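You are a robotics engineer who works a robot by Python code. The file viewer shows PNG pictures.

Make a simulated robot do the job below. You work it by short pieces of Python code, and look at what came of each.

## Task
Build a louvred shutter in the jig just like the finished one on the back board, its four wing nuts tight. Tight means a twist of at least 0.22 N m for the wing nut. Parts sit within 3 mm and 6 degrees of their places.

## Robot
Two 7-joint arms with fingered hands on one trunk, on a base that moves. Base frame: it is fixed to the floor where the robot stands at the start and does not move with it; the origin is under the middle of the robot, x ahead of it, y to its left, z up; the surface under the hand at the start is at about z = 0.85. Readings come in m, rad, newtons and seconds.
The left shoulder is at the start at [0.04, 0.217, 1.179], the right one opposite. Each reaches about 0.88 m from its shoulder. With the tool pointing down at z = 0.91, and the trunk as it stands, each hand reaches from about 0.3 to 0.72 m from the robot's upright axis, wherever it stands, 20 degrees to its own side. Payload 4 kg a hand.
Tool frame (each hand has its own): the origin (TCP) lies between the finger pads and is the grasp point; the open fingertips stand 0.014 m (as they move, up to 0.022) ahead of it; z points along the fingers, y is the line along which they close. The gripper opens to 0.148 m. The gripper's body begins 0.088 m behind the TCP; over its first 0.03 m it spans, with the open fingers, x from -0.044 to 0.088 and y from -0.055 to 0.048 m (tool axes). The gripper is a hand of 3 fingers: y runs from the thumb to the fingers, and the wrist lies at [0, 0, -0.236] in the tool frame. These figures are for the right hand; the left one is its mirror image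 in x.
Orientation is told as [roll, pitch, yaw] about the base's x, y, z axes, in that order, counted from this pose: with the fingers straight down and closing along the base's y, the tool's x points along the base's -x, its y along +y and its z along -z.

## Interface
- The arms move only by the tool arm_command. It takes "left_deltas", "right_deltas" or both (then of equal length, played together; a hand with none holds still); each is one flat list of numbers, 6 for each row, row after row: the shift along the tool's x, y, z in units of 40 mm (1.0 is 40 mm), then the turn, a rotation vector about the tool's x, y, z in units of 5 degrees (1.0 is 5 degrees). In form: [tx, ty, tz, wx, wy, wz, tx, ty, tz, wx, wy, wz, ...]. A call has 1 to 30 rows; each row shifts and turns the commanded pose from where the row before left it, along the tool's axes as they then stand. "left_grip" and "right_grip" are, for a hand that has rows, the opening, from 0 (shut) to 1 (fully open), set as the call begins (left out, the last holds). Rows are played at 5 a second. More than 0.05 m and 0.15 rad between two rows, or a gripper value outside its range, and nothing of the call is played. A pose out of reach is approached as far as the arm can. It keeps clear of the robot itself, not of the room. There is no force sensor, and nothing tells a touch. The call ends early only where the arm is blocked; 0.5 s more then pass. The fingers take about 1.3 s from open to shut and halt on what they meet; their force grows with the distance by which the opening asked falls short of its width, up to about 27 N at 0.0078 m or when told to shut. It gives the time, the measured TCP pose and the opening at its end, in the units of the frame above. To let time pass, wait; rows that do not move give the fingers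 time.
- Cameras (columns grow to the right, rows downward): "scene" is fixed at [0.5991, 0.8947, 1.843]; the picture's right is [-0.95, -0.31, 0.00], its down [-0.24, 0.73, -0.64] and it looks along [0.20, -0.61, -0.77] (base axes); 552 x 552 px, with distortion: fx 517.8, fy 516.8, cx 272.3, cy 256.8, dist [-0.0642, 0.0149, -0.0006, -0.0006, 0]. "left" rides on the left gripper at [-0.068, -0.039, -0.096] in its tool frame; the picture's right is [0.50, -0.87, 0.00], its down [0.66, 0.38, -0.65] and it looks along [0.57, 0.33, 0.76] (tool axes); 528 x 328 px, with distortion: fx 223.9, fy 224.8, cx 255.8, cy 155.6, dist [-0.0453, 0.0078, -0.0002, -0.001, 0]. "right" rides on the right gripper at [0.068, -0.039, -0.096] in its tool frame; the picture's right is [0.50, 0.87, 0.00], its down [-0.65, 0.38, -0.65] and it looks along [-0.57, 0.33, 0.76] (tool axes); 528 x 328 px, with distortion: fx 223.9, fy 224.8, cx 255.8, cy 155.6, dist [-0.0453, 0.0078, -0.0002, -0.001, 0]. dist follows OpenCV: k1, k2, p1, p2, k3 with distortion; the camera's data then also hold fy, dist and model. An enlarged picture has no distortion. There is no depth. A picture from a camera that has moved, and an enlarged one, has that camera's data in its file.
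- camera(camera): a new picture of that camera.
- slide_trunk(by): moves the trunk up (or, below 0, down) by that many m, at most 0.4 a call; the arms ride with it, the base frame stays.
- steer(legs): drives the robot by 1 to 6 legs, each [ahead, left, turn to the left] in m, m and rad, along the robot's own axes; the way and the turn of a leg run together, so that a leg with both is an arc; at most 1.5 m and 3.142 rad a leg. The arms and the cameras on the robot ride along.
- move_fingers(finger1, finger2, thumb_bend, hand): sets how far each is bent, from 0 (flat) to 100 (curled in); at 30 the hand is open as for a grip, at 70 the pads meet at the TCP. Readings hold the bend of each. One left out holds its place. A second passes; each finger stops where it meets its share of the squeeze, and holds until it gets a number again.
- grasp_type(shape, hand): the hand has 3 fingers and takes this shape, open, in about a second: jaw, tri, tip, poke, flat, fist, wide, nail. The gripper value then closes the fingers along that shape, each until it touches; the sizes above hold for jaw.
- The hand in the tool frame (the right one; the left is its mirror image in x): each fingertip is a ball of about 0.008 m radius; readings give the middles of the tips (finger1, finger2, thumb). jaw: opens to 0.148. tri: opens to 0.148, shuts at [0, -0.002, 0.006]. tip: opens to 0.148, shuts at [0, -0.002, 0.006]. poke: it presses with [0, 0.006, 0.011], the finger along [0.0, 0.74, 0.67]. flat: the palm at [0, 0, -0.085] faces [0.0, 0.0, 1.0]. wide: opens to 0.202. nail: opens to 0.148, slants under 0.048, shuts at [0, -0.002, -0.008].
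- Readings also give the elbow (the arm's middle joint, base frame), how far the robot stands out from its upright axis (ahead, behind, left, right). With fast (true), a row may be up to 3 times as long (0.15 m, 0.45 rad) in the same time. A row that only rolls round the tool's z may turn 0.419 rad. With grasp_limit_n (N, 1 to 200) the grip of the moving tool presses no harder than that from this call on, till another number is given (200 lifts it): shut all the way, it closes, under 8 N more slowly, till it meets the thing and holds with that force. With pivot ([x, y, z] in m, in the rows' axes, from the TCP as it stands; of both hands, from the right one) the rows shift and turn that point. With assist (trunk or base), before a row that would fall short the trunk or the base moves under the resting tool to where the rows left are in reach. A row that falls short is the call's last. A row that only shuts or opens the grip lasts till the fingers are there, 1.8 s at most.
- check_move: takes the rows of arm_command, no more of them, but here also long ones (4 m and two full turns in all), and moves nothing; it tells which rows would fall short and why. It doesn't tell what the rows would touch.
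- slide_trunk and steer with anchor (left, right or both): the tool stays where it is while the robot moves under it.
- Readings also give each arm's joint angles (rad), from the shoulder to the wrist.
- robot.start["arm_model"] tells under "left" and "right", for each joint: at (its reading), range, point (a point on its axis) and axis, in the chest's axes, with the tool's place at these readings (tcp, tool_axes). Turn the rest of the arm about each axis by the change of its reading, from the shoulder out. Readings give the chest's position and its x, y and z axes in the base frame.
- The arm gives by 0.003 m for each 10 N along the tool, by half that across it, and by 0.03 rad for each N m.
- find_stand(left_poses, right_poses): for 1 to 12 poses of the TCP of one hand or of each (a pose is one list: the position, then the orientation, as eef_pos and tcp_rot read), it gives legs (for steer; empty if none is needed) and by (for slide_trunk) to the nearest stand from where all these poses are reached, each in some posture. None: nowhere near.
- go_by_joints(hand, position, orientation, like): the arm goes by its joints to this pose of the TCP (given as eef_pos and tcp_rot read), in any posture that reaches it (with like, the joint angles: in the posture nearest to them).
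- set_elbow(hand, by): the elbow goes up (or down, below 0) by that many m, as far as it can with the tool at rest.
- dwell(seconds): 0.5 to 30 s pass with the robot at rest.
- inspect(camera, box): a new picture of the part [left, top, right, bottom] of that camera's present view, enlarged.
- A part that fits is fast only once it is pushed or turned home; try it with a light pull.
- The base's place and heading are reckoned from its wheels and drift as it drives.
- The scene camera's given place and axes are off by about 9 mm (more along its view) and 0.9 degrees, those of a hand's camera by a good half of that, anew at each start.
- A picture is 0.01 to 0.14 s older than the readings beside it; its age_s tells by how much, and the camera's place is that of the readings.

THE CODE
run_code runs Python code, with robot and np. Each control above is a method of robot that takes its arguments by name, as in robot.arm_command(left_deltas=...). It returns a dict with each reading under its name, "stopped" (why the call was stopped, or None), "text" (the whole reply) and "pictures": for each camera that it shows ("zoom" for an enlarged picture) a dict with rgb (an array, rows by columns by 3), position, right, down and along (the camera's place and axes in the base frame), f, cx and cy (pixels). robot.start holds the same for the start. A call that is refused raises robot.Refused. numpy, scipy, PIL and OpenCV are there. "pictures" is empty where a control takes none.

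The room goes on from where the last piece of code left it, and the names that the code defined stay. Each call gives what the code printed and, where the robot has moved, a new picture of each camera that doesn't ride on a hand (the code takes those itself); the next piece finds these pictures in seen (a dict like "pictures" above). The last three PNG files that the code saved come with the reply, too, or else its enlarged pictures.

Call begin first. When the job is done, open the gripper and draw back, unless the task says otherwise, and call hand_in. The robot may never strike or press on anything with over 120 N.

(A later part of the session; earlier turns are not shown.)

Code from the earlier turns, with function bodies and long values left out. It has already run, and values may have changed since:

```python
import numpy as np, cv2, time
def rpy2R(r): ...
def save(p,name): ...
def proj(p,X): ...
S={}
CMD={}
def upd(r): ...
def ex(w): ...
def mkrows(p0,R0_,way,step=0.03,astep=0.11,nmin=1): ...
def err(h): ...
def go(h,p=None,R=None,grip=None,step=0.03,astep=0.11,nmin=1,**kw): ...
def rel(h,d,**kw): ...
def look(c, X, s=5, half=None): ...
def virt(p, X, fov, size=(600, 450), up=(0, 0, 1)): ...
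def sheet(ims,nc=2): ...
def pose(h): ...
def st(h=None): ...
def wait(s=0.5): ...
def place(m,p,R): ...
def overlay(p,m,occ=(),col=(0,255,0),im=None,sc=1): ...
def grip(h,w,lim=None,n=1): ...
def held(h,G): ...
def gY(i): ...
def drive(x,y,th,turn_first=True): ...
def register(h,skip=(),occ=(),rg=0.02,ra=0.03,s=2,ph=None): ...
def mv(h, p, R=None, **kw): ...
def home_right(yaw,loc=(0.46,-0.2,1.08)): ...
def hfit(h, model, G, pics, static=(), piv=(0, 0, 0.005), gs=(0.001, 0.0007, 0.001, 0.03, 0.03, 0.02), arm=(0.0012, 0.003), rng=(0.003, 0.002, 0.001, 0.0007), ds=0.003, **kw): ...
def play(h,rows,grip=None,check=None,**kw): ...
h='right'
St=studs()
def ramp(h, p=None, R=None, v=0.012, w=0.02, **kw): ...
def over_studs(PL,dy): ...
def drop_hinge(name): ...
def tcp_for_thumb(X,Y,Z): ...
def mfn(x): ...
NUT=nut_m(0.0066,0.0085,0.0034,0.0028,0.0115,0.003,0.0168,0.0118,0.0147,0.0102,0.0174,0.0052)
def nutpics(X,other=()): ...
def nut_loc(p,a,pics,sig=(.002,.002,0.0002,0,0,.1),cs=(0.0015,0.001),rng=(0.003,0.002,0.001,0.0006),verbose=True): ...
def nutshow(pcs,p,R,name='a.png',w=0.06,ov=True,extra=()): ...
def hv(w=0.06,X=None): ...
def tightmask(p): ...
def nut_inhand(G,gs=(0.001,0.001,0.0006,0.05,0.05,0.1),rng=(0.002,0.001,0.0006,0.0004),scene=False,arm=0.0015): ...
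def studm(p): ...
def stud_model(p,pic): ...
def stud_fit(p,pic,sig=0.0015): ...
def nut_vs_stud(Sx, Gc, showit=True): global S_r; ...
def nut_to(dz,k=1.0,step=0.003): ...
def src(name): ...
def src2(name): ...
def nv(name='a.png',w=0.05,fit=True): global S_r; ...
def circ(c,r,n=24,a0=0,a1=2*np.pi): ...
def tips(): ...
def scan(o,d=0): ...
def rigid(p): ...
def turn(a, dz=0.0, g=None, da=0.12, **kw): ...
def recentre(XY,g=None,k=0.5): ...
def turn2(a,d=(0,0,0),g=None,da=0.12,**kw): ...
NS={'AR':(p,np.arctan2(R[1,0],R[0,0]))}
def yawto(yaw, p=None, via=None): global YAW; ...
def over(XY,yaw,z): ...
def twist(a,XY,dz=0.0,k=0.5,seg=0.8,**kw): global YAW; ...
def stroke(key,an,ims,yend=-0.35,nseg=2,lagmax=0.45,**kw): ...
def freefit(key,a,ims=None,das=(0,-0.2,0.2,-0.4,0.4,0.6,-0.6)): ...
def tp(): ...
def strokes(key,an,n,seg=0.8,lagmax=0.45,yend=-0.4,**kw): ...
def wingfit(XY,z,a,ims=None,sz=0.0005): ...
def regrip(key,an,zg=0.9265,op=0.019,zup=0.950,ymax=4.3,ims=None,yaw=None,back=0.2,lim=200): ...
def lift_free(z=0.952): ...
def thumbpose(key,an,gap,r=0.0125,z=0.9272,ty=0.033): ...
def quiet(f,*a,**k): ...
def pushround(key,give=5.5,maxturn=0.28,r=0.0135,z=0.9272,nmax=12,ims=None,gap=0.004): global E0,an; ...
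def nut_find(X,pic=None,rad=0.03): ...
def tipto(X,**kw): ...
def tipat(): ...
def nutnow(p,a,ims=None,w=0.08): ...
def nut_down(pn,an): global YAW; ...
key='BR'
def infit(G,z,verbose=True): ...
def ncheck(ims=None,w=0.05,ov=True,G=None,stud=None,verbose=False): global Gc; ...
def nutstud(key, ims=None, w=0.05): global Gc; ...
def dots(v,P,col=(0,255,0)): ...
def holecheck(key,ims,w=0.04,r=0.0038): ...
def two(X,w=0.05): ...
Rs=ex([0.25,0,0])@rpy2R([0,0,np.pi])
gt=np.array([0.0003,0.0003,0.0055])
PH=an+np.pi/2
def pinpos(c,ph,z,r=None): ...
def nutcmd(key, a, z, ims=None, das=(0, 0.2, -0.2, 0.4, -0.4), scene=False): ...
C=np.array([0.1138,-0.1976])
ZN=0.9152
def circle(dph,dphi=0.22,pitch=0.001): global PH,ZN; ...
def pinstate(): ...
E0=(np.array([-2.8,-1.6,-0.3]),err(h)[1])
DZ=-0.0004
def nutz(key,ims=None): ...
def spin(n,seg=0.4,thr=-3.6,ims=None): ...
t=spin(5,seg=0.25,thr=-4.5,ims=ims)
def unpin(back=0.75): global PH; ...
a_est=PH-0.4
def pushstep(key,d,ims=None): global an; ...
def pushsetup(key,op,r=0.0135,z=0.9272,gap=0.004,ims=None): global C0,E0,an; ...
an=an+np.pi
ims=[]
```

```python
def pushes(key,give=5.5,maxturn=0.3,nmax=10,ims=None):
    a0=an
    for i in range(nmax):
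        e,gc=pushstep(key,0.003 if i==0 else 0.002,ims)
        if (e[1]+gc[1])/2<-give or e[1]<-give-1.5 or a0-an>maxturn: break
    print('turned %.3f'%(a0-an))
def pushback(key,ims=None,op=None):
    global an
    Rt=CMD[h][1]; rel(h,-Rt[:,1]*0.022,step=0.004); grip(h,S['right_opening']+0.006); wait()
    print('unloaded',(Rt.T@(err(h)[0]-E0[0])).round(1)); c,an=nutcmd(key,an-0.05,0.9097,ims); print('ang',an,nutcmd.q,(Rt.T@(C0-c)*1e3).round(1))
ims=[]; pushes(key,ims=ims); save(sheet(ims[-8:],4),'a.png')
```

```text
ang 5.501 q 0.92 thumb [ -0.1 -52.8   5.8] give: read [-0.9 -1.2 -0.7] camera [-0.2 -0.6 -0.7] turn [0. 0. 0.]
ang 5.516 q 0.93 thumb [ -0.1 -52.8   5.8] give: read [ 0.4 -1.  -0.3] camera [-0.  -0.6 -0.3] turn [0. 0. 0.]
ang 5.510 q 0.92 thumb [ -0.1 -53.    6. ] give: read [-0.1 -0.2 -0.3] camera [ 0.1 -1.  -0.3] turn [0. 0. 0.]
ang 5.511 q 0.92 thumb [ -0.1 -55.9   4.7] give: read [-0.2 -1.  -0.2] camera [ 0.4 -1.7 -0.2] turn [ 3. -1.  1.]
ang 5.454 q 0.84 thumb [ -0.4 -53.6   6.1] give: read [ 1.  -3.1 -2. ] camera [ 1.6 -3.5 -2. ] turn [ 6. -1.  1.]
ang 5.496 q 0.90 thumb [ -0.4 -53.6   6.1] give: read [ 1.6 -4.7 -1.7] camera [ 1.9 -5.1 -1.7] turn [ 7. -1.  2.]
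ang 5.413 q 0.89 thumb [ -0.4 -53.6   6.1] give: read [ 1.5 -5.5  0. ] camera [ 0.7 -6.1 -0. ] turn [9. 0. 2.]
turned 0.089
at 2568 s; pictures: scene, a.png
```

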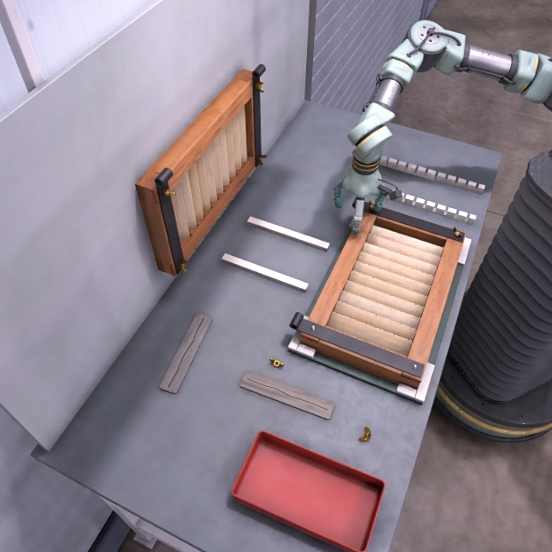

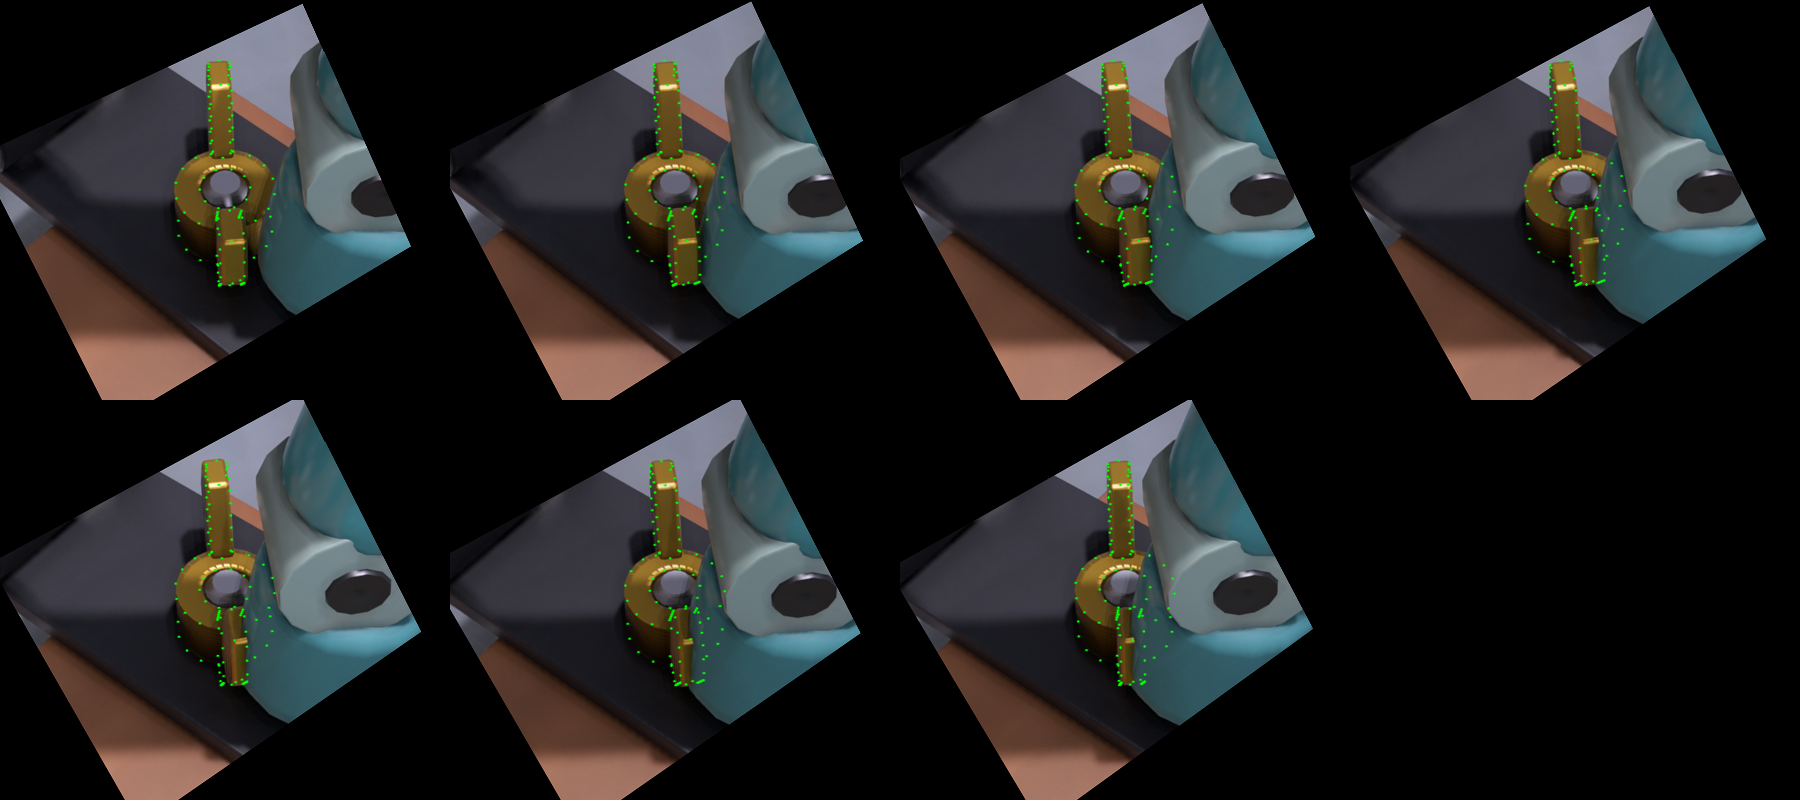

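```python
ims=[]; pushback(key,ims); rel(h,[0,0,0.06],step=0.012); ANG={'AR':2.42,'BR':an%np.pi}
rel(h,[0,0,0.08]); yawto(np.pi); grip(h,0.05)
p1n,a1n=nut_find((0.158,0.277)); print(p1n,a1n)
X2=np.array([-0.065,0.345,0.856]); z2=look('scene',X2,6,22)
save(sheet(ims+[virt(z2,X2,0.07,(450,400))['rgb']],2),'b.png')
```

```text
unloaded [-0.5  0.4 -2.4]
ang 5.400485760162621 0.9375 [ 0.1  0.  -2.4]
nut [0.1577 0.279  0.85  ] ang -0.059 tilt [0. 0.] [0.85] []
[0.1577 0.279  0.85  ] -0.05909475862997126
at 2580 s; pictures: scene, a.png, b.png
```

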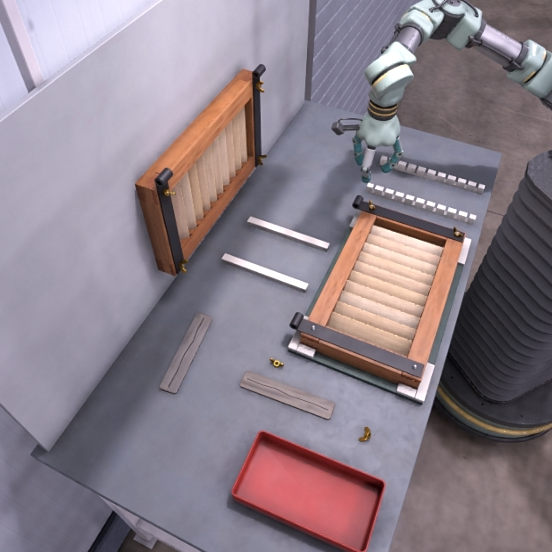

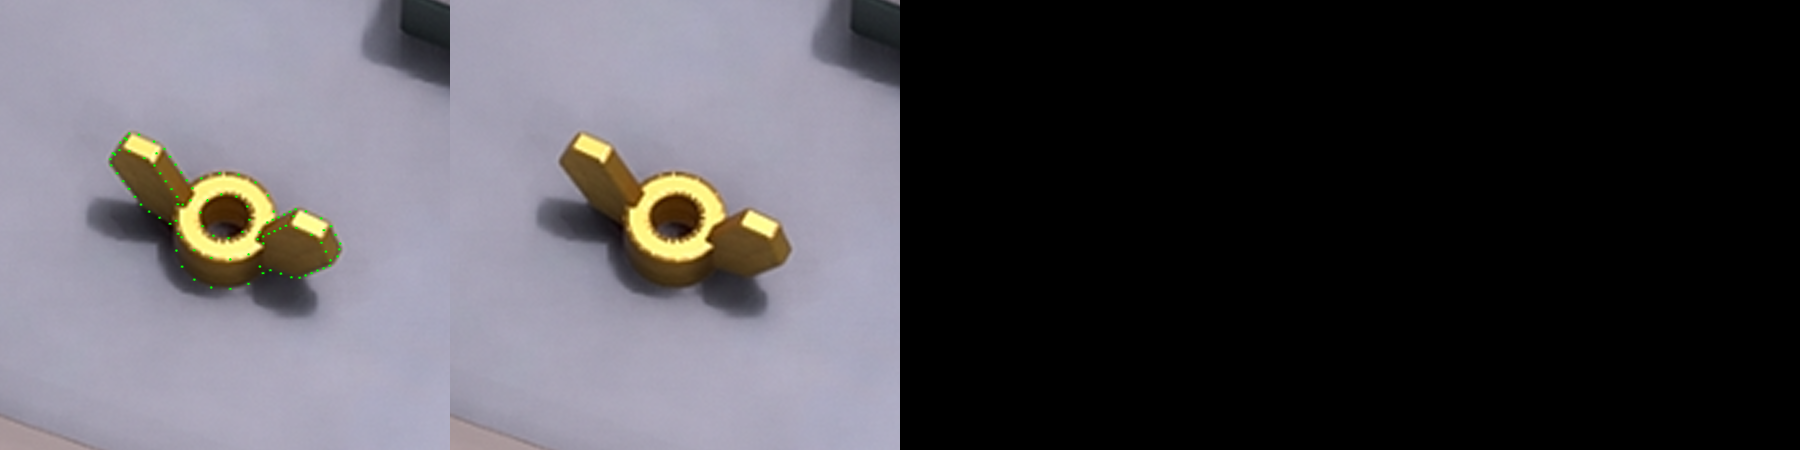

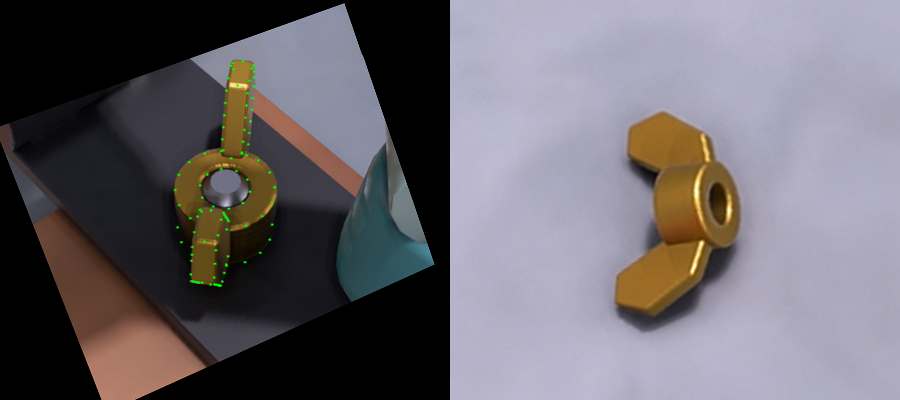

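```python
def topmap(X0,X1,Y0,Y1,z=0.85,res=0.0003,pic=None,grid=0.02):
    pic=look('scene',[[X0,Y0,z],[X1,Y0,z],[X0,Y1,z],[X1,Y1,z]],4,6) if pic is None else pic
    xs=np.arange(X1,X0,-res); ys=np.arange(Y1,Y0,-res)
    P=np.stack(np.broadcast_arrays(xs[:,None],ys[None,:],z+0*xs[:,None]),-1); uv=proj(pic,P).astype(np.float32)
    im=cv2.remap(pic['rgb'],uv[...,0],uv[...,1],cv2.INTER_CUBIC)
    for x in np.arange(np.ceil(X0/grid)*grid,X1,grid): v=int((X1-x)/res); cv2.line(im,(0,v),(im.shape[1],v),(0,200,0),1); cv2.putText(im,'%.2f'%x,(2,v-3),0,0.45,(0,0,0),1)
    for y in np.arange(np.ceil(Y0/grid)*grid,Y1,grid): u=int((Y1-y)/res); cv2.line(im,(u,0),(u,im.shape[0]),(0,200,0),1); cv2.putText(im,'%.2f'%y,(u+2,12),0,0.45,(0,0,0),1)
    return im
save(topmap(-0.17,0.30,0.17,0.47,res=0.0004),'a.png')
```

```text
at 2580 s; pictures: a.png
```

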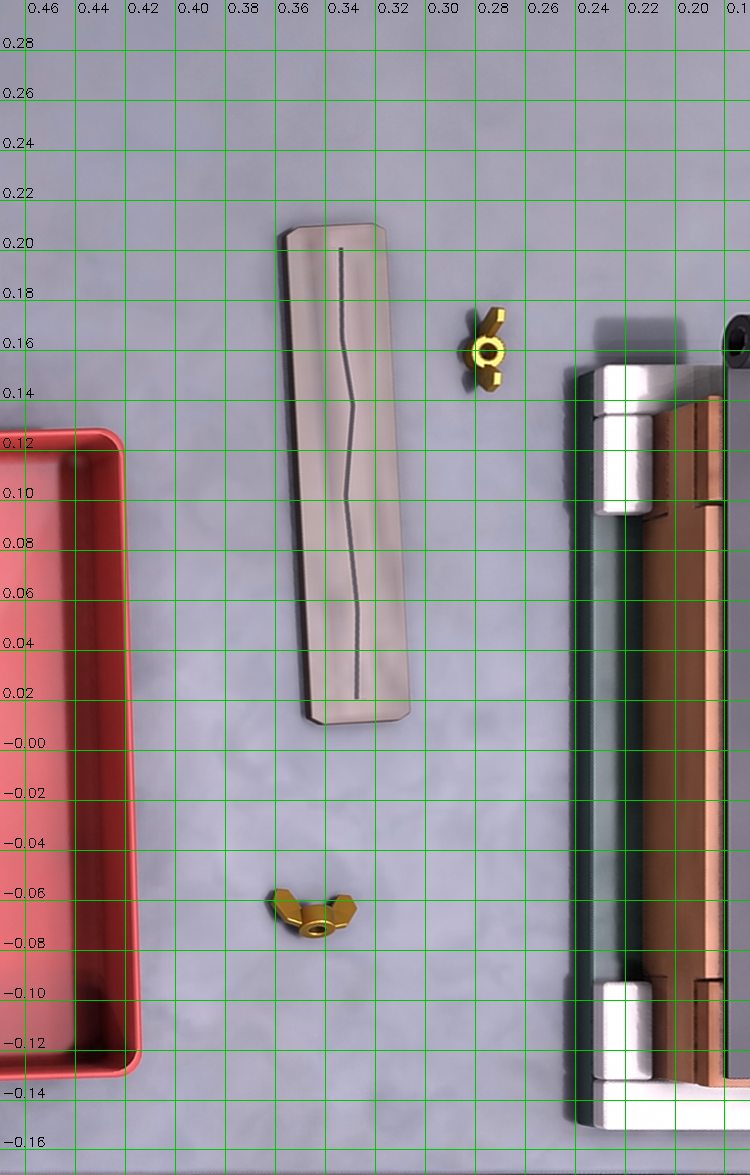

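```python
home_right(0.876+0.3,(0.44,-0.2,1.08)); st(h)
drive(-0.445,0.34,0.4); register(h,rg=0.03); print(register.ok); st(h); save(overlay(register.p,register.m),'a.png')
```

```text
right [ 0.0049 -0.1959  1.0799] [-0.     0.001  1.176] open 0.0488 err [0. 0. 0.] [0. 0. 0.] q [ 1.93  0.76 -1.59  1.93 -1.96  2.08  1.75] elb [ 0.11 -0.46  1.28]
drive None [-0.4352  0.3587  0.3818]
register: shift mm [ -2.3 -23.9] turn mrad 1.1 dz 0.1 tilt [3.4 0.8] score 7.14/7.03 [(94, 46)] base [-0.4376  0.3342  0.3829]
False
right [0.0461 0.3123 1.0796] [-0.002  0.001  0.685] open 0.0488 err [0. 0. 0.] [ 0.  0. -0.] q [ 1.93  0.76 -1.6   1.93 -1.96  2.08  1.75] elb [0.01 0.03 1.28]
at 2589 s; pictures: scene, a.png
```

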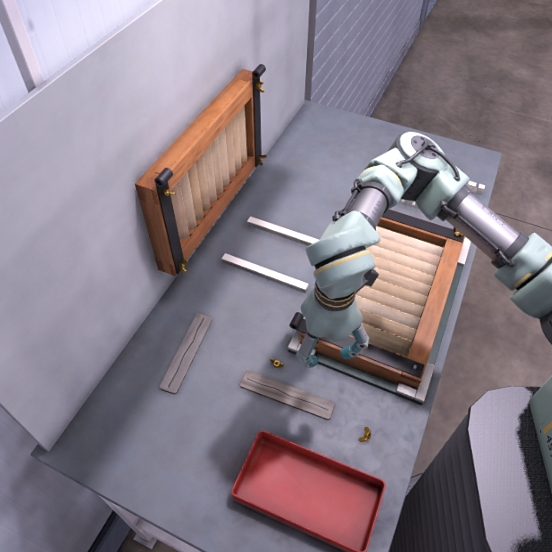

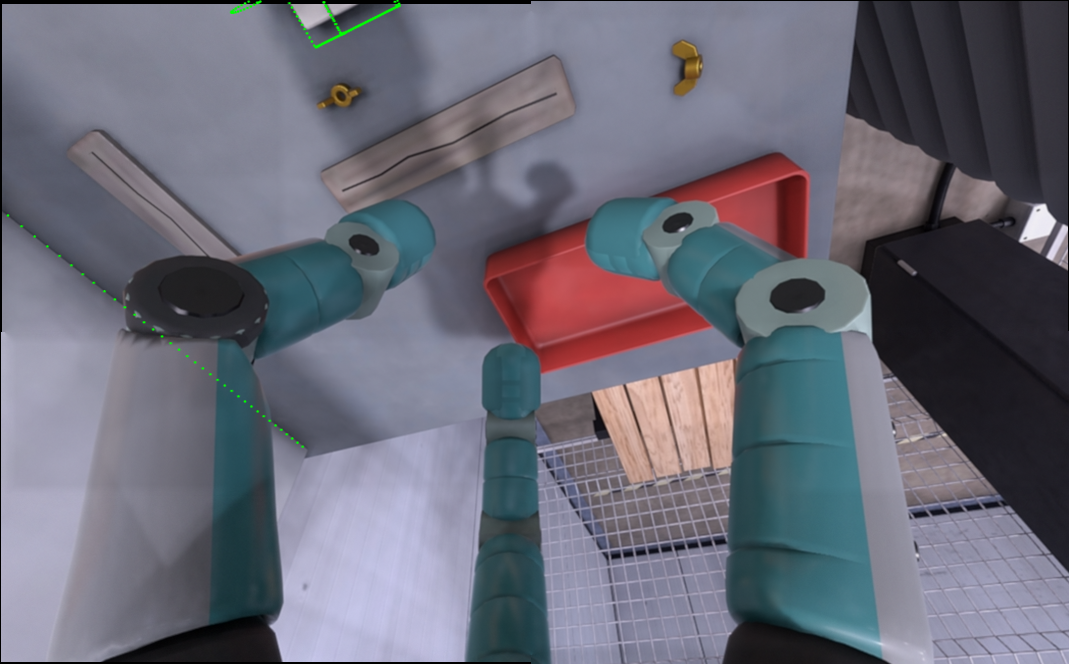

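```python
YAW=0.685; yawto(3.9,[0.09,0.24,1.05]); register(h,rg=0.015); print(register.ok); st(h); save(overlay(register.p,register.m),'a.png')
```

```text
register: shift mm [ 1.5 10.2] turn mrad -6.8 dz 0.6 tilt [1.3 2.3] score 9.61/8.68 [(1683, 959)] base [-0.4354  0.3478  0.3761]
True
right [0.0911 0.2502 1.0511] [-0.003 -0.002 -2.39 ] open 0.0488 err [-0.4 -0.   1.1] [1. 4. 0.] q [ 2.1   0.91 -1.94  1.88 -1.84  1.85 -1.62] elb [-0.02 -0.01  1.29]
at 2596 s; pictures: scene, a.png
```

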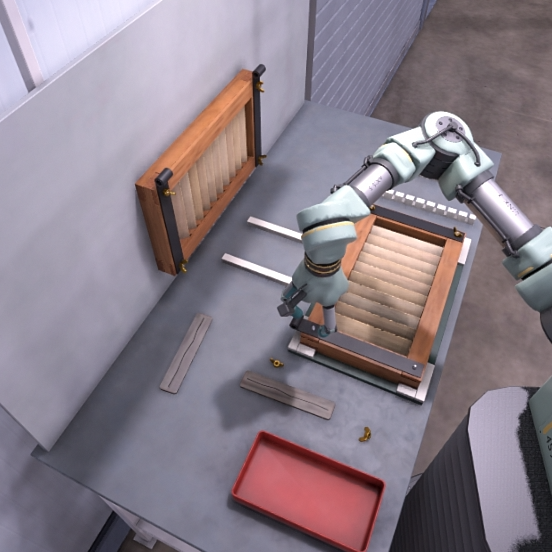

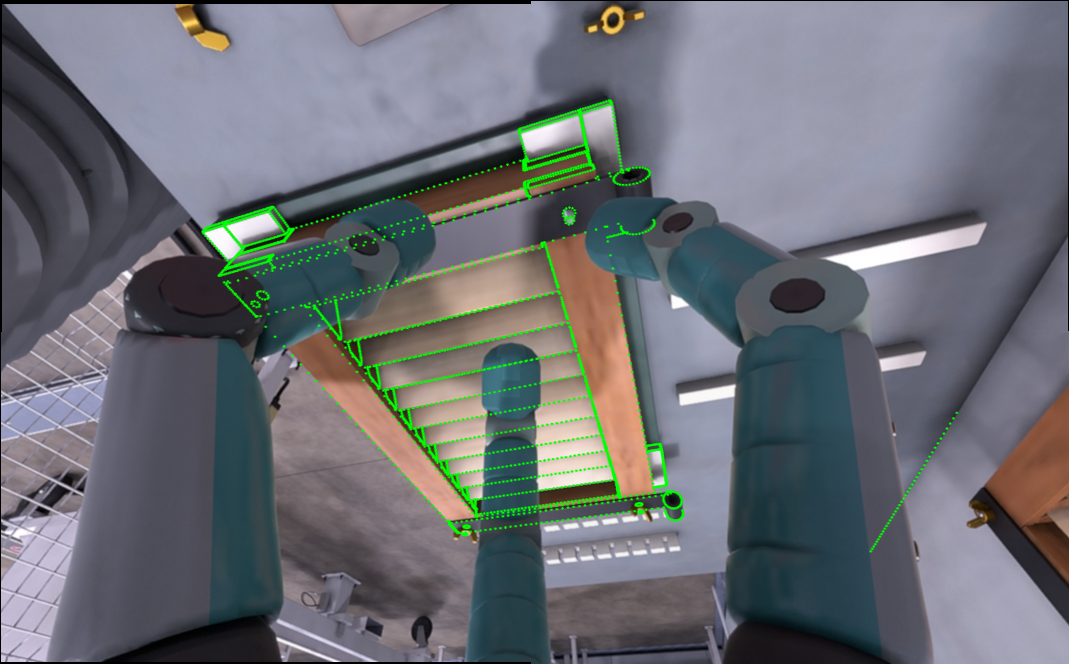

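```python
upd(robot.grasp_type(shape='poke',hand=h)); yawto(0.0,[0.14,0.30,1.0])
Rk=ex([-0.42,0,0])@rpy2R([0,0,0]); u=np.array([np.cos(-0.87),np.sin(-0.87),0]); T0=p1n-u*0.0185
go(h,T0+[0,0,0.05]-Rk@gt,Rk,step=0.02); wait(); st(h)
ims=[]; pn,a1n=nutnow(p1n,a1n,ims); T0=pn-u*0.0185
tipto(T0+[0,0,0.024],step=0.008); wait(); pn,a1n=nutnow(pn,a1n,ims); T0=pn-u*0.0185
save(sheet(ims,4),'a.png')
```

```text
right [0.1466 0.2953 0.9025] [-0.418 -0.003  0.005] open 0.0 err [ 0.5  0.3 -2.6] [ 2. -3.  5.] q [ 1.64  0.53 -1.87  1.49 -2.33  2.12  2.17] elb [0.05 0.13 1.19]
nut 0.95 [0.1573 0.2785 0.85  ] -0.061
nut 1.0 [0.158  0.2786 0.85  ] 0.571
at 2608 s; pictures: scene, a.png
```

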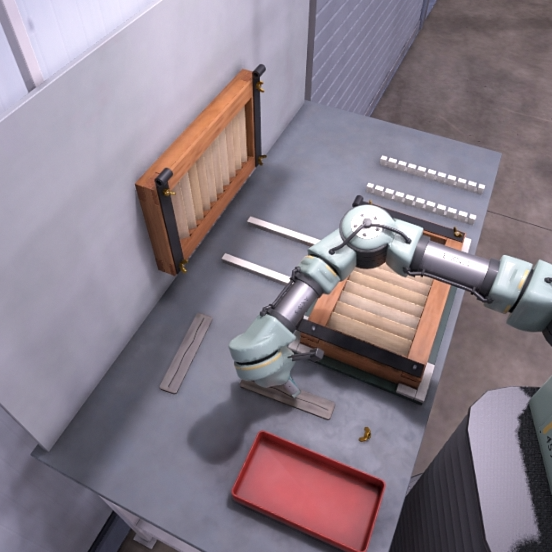

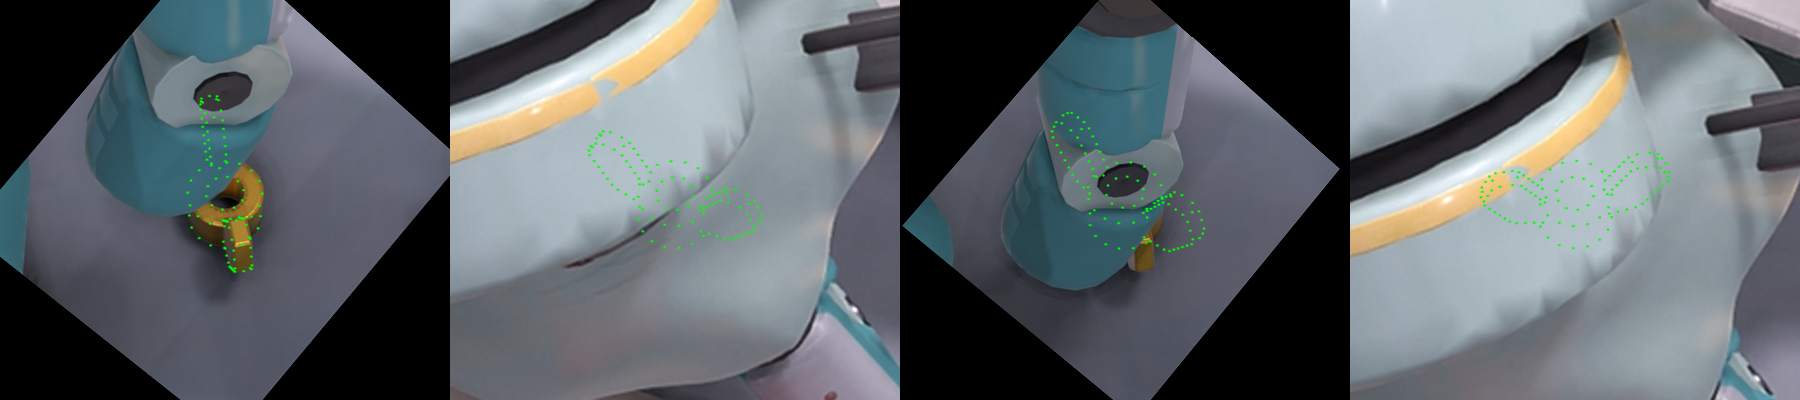

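```python
rel(h,[0,0,0.09],step=0.015); go(h,[0.145,0.295,0.98],rpy2R([0,0,0])); YAW=0.0
yawto(1.5*np.pi); Rk=rpy2R([0,0,YAW]); pn=np.array([0.1575,0.2787,0.85]); a1n=-0.06; T0=pn-u*0.0185
go(h,T0+[0,0,0.05]-Rk@gt,Rk,step=0.02); tipto(T0+[0,0,0.028],step=0.008); wait(); st(h)
ims=[]; pn,a1n=nutnow(pn,a1n,ims)
ims.append(virt(look('scene',pn+[0,-0.02,0.02],3,50),pn+[0,-0.02,0.02],0.2,(450,400))['rgb'])
save(sheet(ims,4),'a.png')
```

```text
right [0.146  0.2928 0.8835] [-0.001 -0.002 -1.569] open 0.0 err [ 1.3  1.6 -1.5] [-2.  1.  2.] q [ 1.74  0.75 -2.02  1.66 -1.89  1.45 -2.32] elb [0.03 0.05 1.21]
nut 0.92 [0.1579 0.278  0.85  ] -0.078
at 2623 s; pictures: scene, a.png
```

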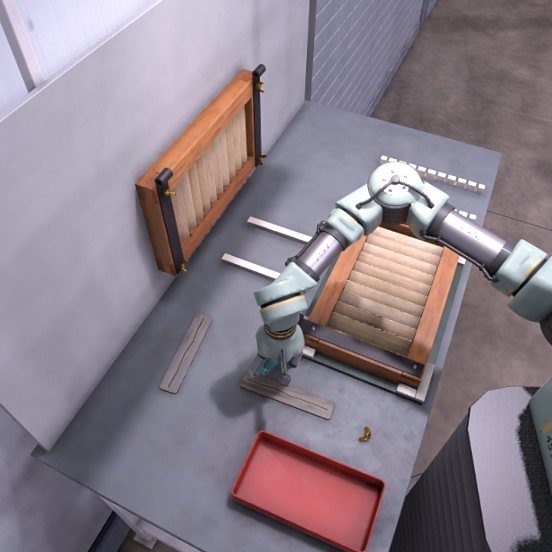

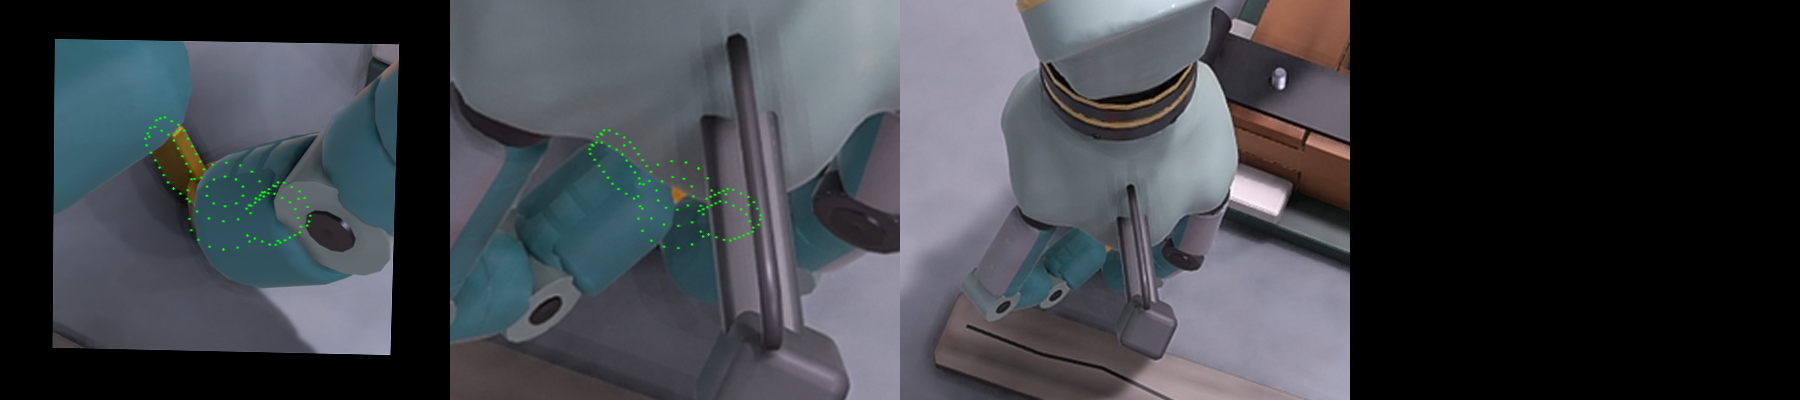

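```python
pn=np.array([0.1577,0.2784,0.85]); a1n=-0.06; T0=pn-u*0.0185
OFF=np.array([-0.0006,-0.0008,0.0009])
go(h,T0+[0,0,0.0092]-Rk@gt+OFF,step=0.004); wait(); print(tipat(),err(h)[0].round(1)); ims=[]
pn,a1n=nutnow(pn,a1n,ims)
ramp(h,CMD[h][0]+u*0.016,v=0.003); wait(0.5); pn,a1n=nutnow(pn+u*0.011,a1n,ims); print(tipat())
save(sheet(ims,4),'a.png')
```

```text
[0.1455 0.293  0.8582] [ 0.3  1.3 -1.9]
nut 0.93 [0.1568 0.2797 0.85  ] 0.118
nut 0.95 [0.1648 0.2703 0.85  ] -0.035
[0.1532 0.2805 0.8599]
at 2629 s; pictures: scene, a.png
```

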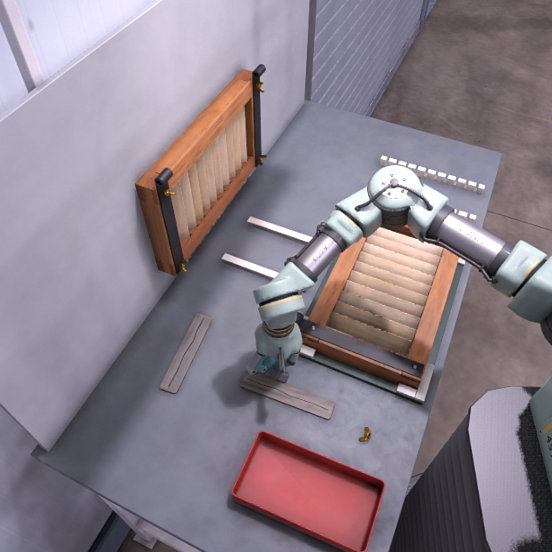

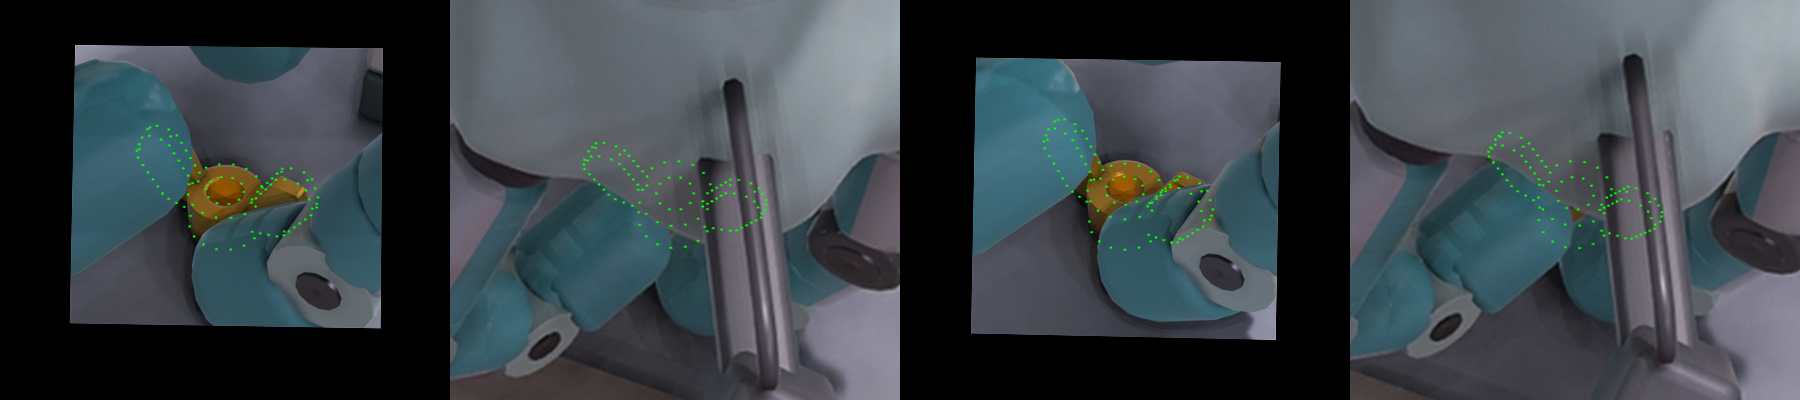

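```python
u2=np.array([np.cos(-0.68),np.sin(-0.68),0]); ims=[]
for i in range(2):
    ramp(h,CMD[h][0]+u2*0.010,v=0.003); wait(0.5); pn,a1n=nutnow(pn+u2*0.010,a1n,ims); print(tipat())
rel(h,-u2*0.004); rel(h,[0,0,0.06],step=0.012); go(h,[0.19,0.2,1.0])
pn,a1n=nut_find(pn[:2]); save(sheet(ims,4),'b.png')
```

```text
nut 0.98 [0.172 0.263 0.85 ] -0.087
[0.163  0.2732 0.8601]
nut 0.97 [0.18   0.2563 0.85  ] -0.119
[0.1717 0.2672 0.8597]
nut [0.1797 0.2563 0.85  ] ang 3.048 tilt [0. 0.] [0.87] []
at 2637 s; pictures: scene, a.png, b.png
```

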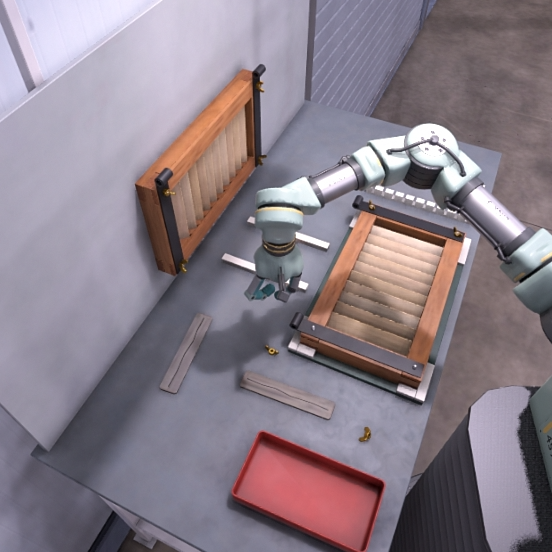

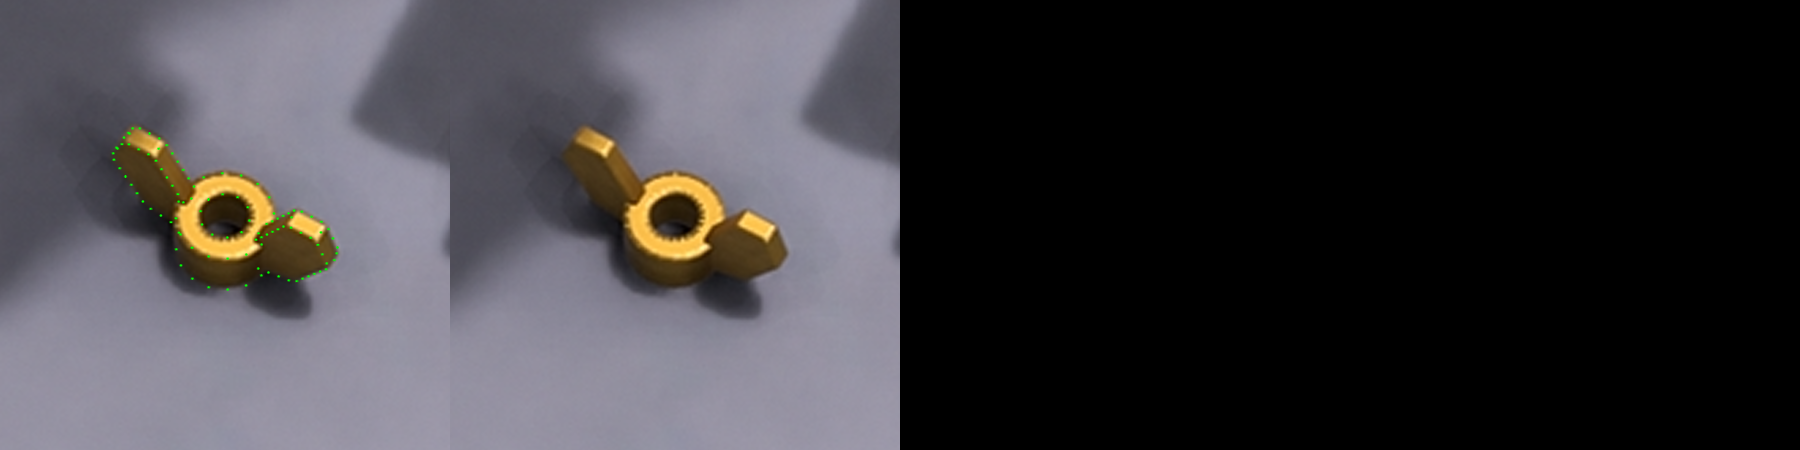

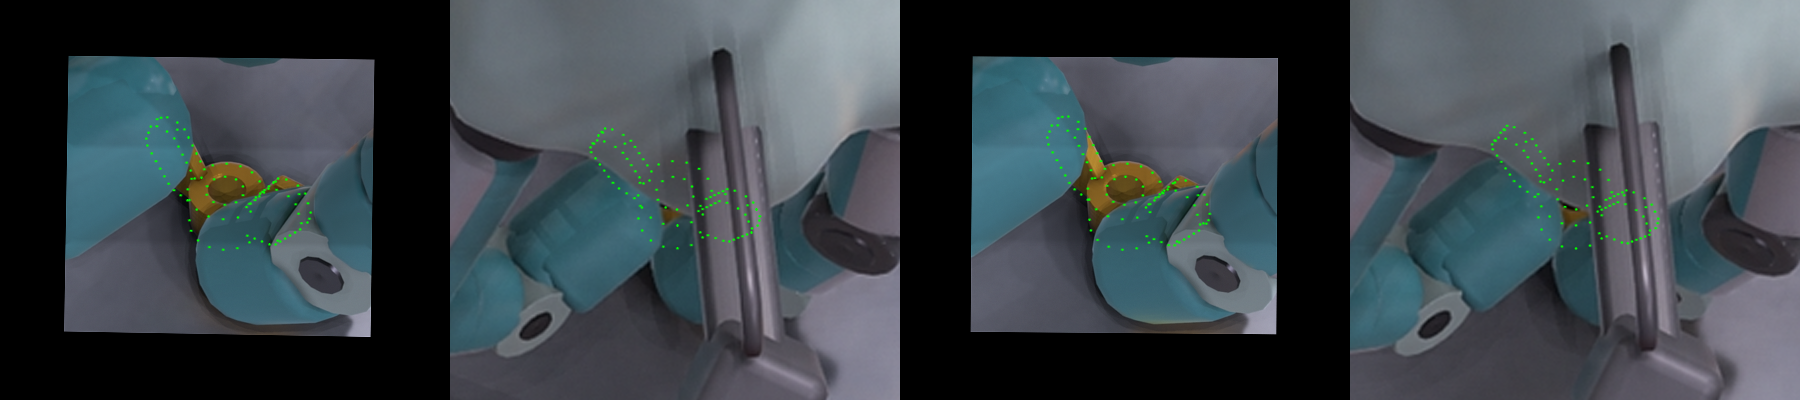

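```python
a1n=a1n-np.pi; upd(robot.grasp_type(shape='nail',hand=h)); grip(h,0.032,lim=10)
yawto(a1n,[0.182,0.258,0.98]); 
pn,a1n=nut_down(pn,a1n); ims=[hv()]
for w in(0.022,0.015):
    grip(h,w,lim=5); wait(); print(S['right_opening']); tp(); ims.append(hv())
save(sheet(ims,4),'a.png')
```

```text
nut 0.96 [0.1794 0.2558 0.85  ] -0.096
nut 0.94 [0.1793 0.2559 0.85  ] -0.088
right [0.1796 0.2578 0.8509] [ 0.004 -0.004 -0.098] open 0.0316 err [ 0.7  2.3 -2.2] [ 4. -0.  6.] q [ 1.42  0.83 -1.62  1.52 -2.17  1.67  2.24] elb [0.02 0.03 1.14]
[0.1795 0.2574 0.8508]
0.0216
     tips [[16.2, 9.1, -8.2], [-15.2, 10.2, -7.6], [0.1, -18.9, -7.5]] z 0.8507
0.0134
     tips [[12.1, 7.0, -7.7], [-12.3, 6.9, -8.6], [0.4, -14.4, -8.7]] z 0.8509
at 2659 s; pictures: scene, a.png
```

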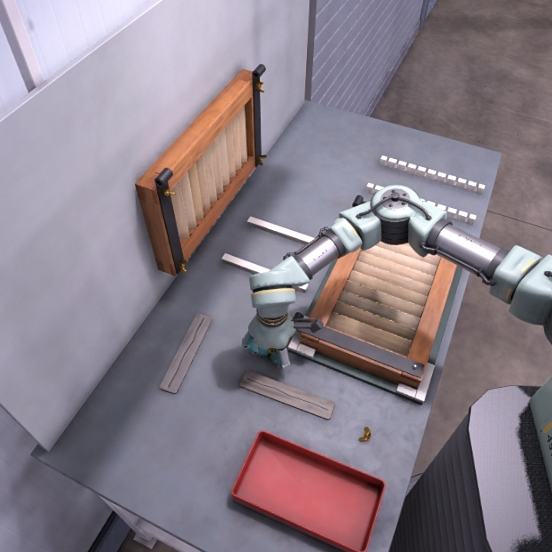

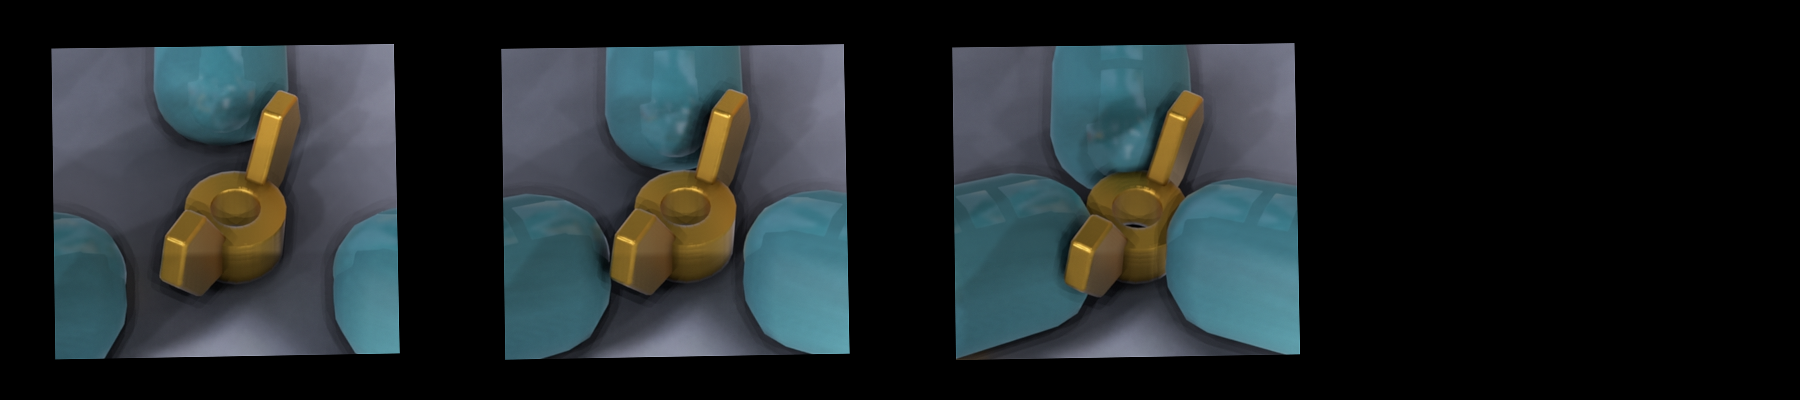

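```python
grip(h,0,lim=5); wait(); print(S['right_opening']); tp()
ramp(h,CMD[h][0]+[0.004,0.002,0.03],v=0.005); wait(); ims=[hv()]; print(S['right_opening'])
if S['right_opening']>0.008:
    ramp(h,CMD[h][0]+[0,0,0.085],v=0.012)
    Gc=(np.array([-0.0005,-0.002,0.002]),np.diag([-1.,1,-1])); Gc=(Gc[0],ex([0.05,0,0])@Gc[1]); print(Gc[1][:2,2])
    YAW=0.64; Rg=rpy2R([0,0,YAW]); key='BL'
    ramp(h,St[key]+[0,0,0.045]-Rg@Gc[0],Rg,v=0.015,w=0.06); ramp(h,CMD[h][0]+St[key]+[0,0,0.016]-held(h,Gc)[0],v=0.006); wait(); st(h)
    sh=nutstud(key,ims)
save(sheet(ims,3),'a.png')
```

```text
0.0131
     tips [[11.3, 5.9, -9.2], [-10.5, 7.2, -9.0], [0.1, -13.6, -9.0]] z 0.8507
0.0124
[0.   0.05]
right [0.1068 0.2001 0.9385] [0.003 0.    0.646] open 0.01 err [-0.7  1.7 -2.9] [2. 2. 6.] q [ 1.71  1.08 -1.76  1.92 -2.09  1.79  1.58] elb [-0.02 -0.05  1.2 ]
    (150, [(202, 93), (111, 57)]) [ 0.  -2.4  1.4] [-60.  33.]
    (170, [(202, 109), (118, 61)]) [-0.3 -2.8  2. ] [-65.  30.]
    (133, [(146, 75), (113, 58)]) [-1.2 -1.3  3.7] [-48.  30.]
    (121, [(114, 62), (117, 59)]) [-2.2 -1.1  5.1] [-47.  29.]
stud [109.8 198.9 918.9] (18, 16) nut-stud [-1.  -0.8 17.6] axis [-65.  30.]
at 2673 s; pictures: scene, a.png
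```

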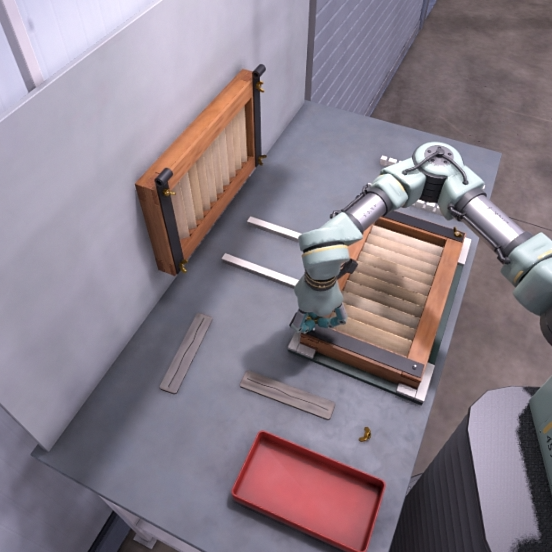

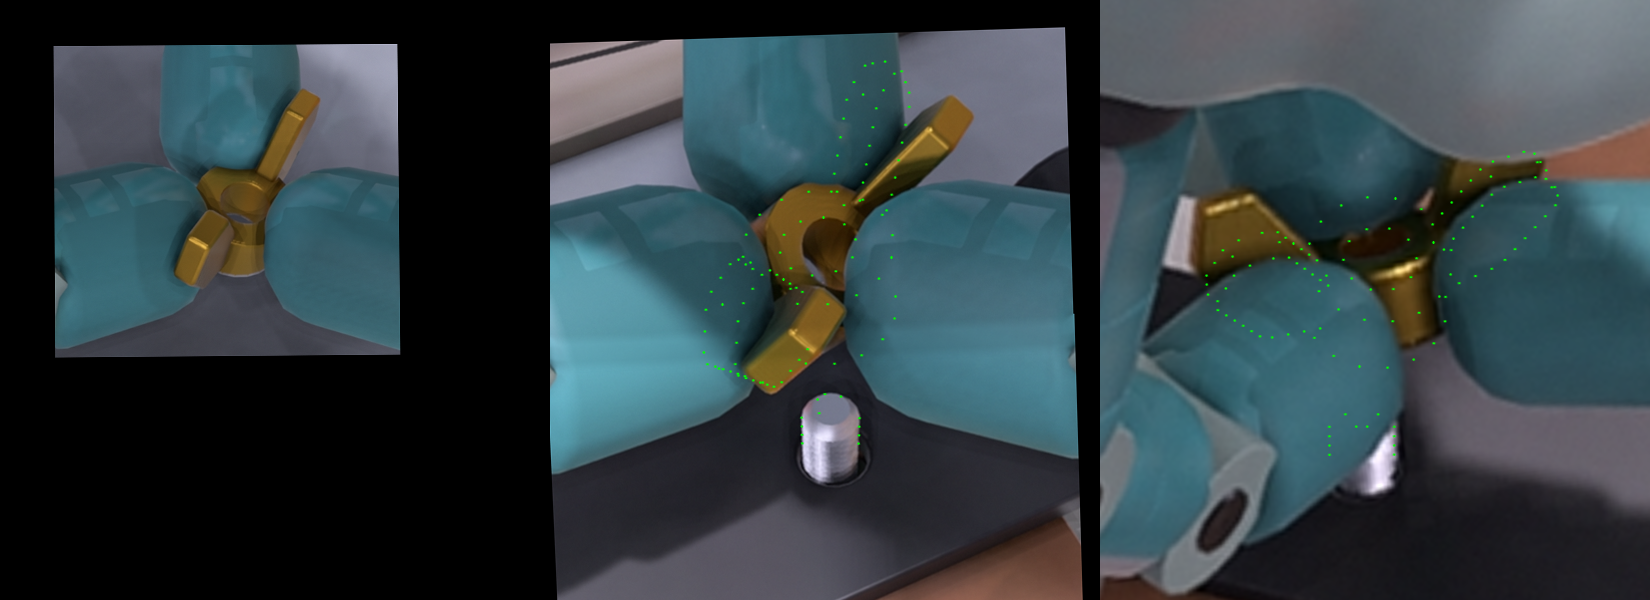

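```python
def infit_wide(G,tx=(0,),ds=([0,0,0],),z=None,sig=(0.0015,0.0015,0.001,0.1,0.08,0.1),rng=(0.002,0.001,0.0005,0.0003),top=4):
    X=pose(h)[0]+[0,0,0.008]; z=rigid(look(h,X,6,38)) if z is None else z; pics=[tightmask(dict(z))]; res=[]
    for t in tx:
        for d in ds:
            piv=G[0]+G[1]@[0,0,0.008]; Q=ex([t,0,0]); G0=(piv+Q@(G[0]-piv)+d,Q@G[1])
            hfit(h,NUT,G0,pics,(),piv+d,sig,arm=(1e-5,1e-5),rng=rng,ds=0.0007)
            res.append((hfit.own[0][1]/max(hfit.own[0][0],1),hfit.own[0][1],hfit.Gcam))
    res.sort(key=lambda r:-r[0]*r[1])
    for r in res[:top]: print('   ',round(r[0],2),r[1],(r[2][0]*1e3).round(1),r[2][1][:,2].round(2),r[2][1][:,0].round(2))
    g=res[0][2]; infit_wide.im=overlay(virt(z,X,0.05,(500,500)),place(NUT,*held(h,g))); return g
Gn0=(np.array([-0.0005,-0.002,0.001]),np.diag([-1.,1,-1]))
g=infit_wide(Gn0,tx=(-0.4,-0.55,-0.7),ds=([0,0,0],[0,0.002,0],[0,-0.002,0],[0.002,0,0],[-0.002,0,0])); ims=[infit_wide.im]
wait(2); g=infit_wide(g,ds=([0,0,0],[0,0.001,0],[0,-0.001,0])); ims.append(infit_wide.im); print(S['right_opening']); tp()
save(sheet(ims,2),'a.png')
```

```text
0.95 182 [ 0.8  0.7 -0.2] [-0.02 -0.57 -0.82] [-1.    0.    0.02]
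    0.93 172 [ 0.9  0.3 -0.2] [-0.02 -0.54 -0.84] [-1.   -0.    0.02]
    0.8 145 [ 1.3  1.4 -0.6] [-0.04 -0.61 -0.79] [-1.    0.01  0.04]
    0.79 139 [ 0.6 -0.8  0.4] [-0.01 -0.4  -0.92] [-1.    0.08 -0.03]
    0.93 178 [ 1.2  0.2 -0.4] [-0.01 -0.53 -0.85] [-1.   -0.    0.02]
    0.92 178 [ 1.1  0.3 -0.3] [-0.01 -0.54 -0.84] [-1.   -0.    0.01]
    0.92 175 [ 1.   0.5 -0.2] [-0.01 -0.54 -0.84] [-1.    0.    0.01]
0.0099
     tips [[10.4, 6.2, -9.2], [-9.6, 5.9, -8.1], [-0.4, -14.1, -9.2]] z 0.9383
at 2675 s; pictures: scene, a.png
```

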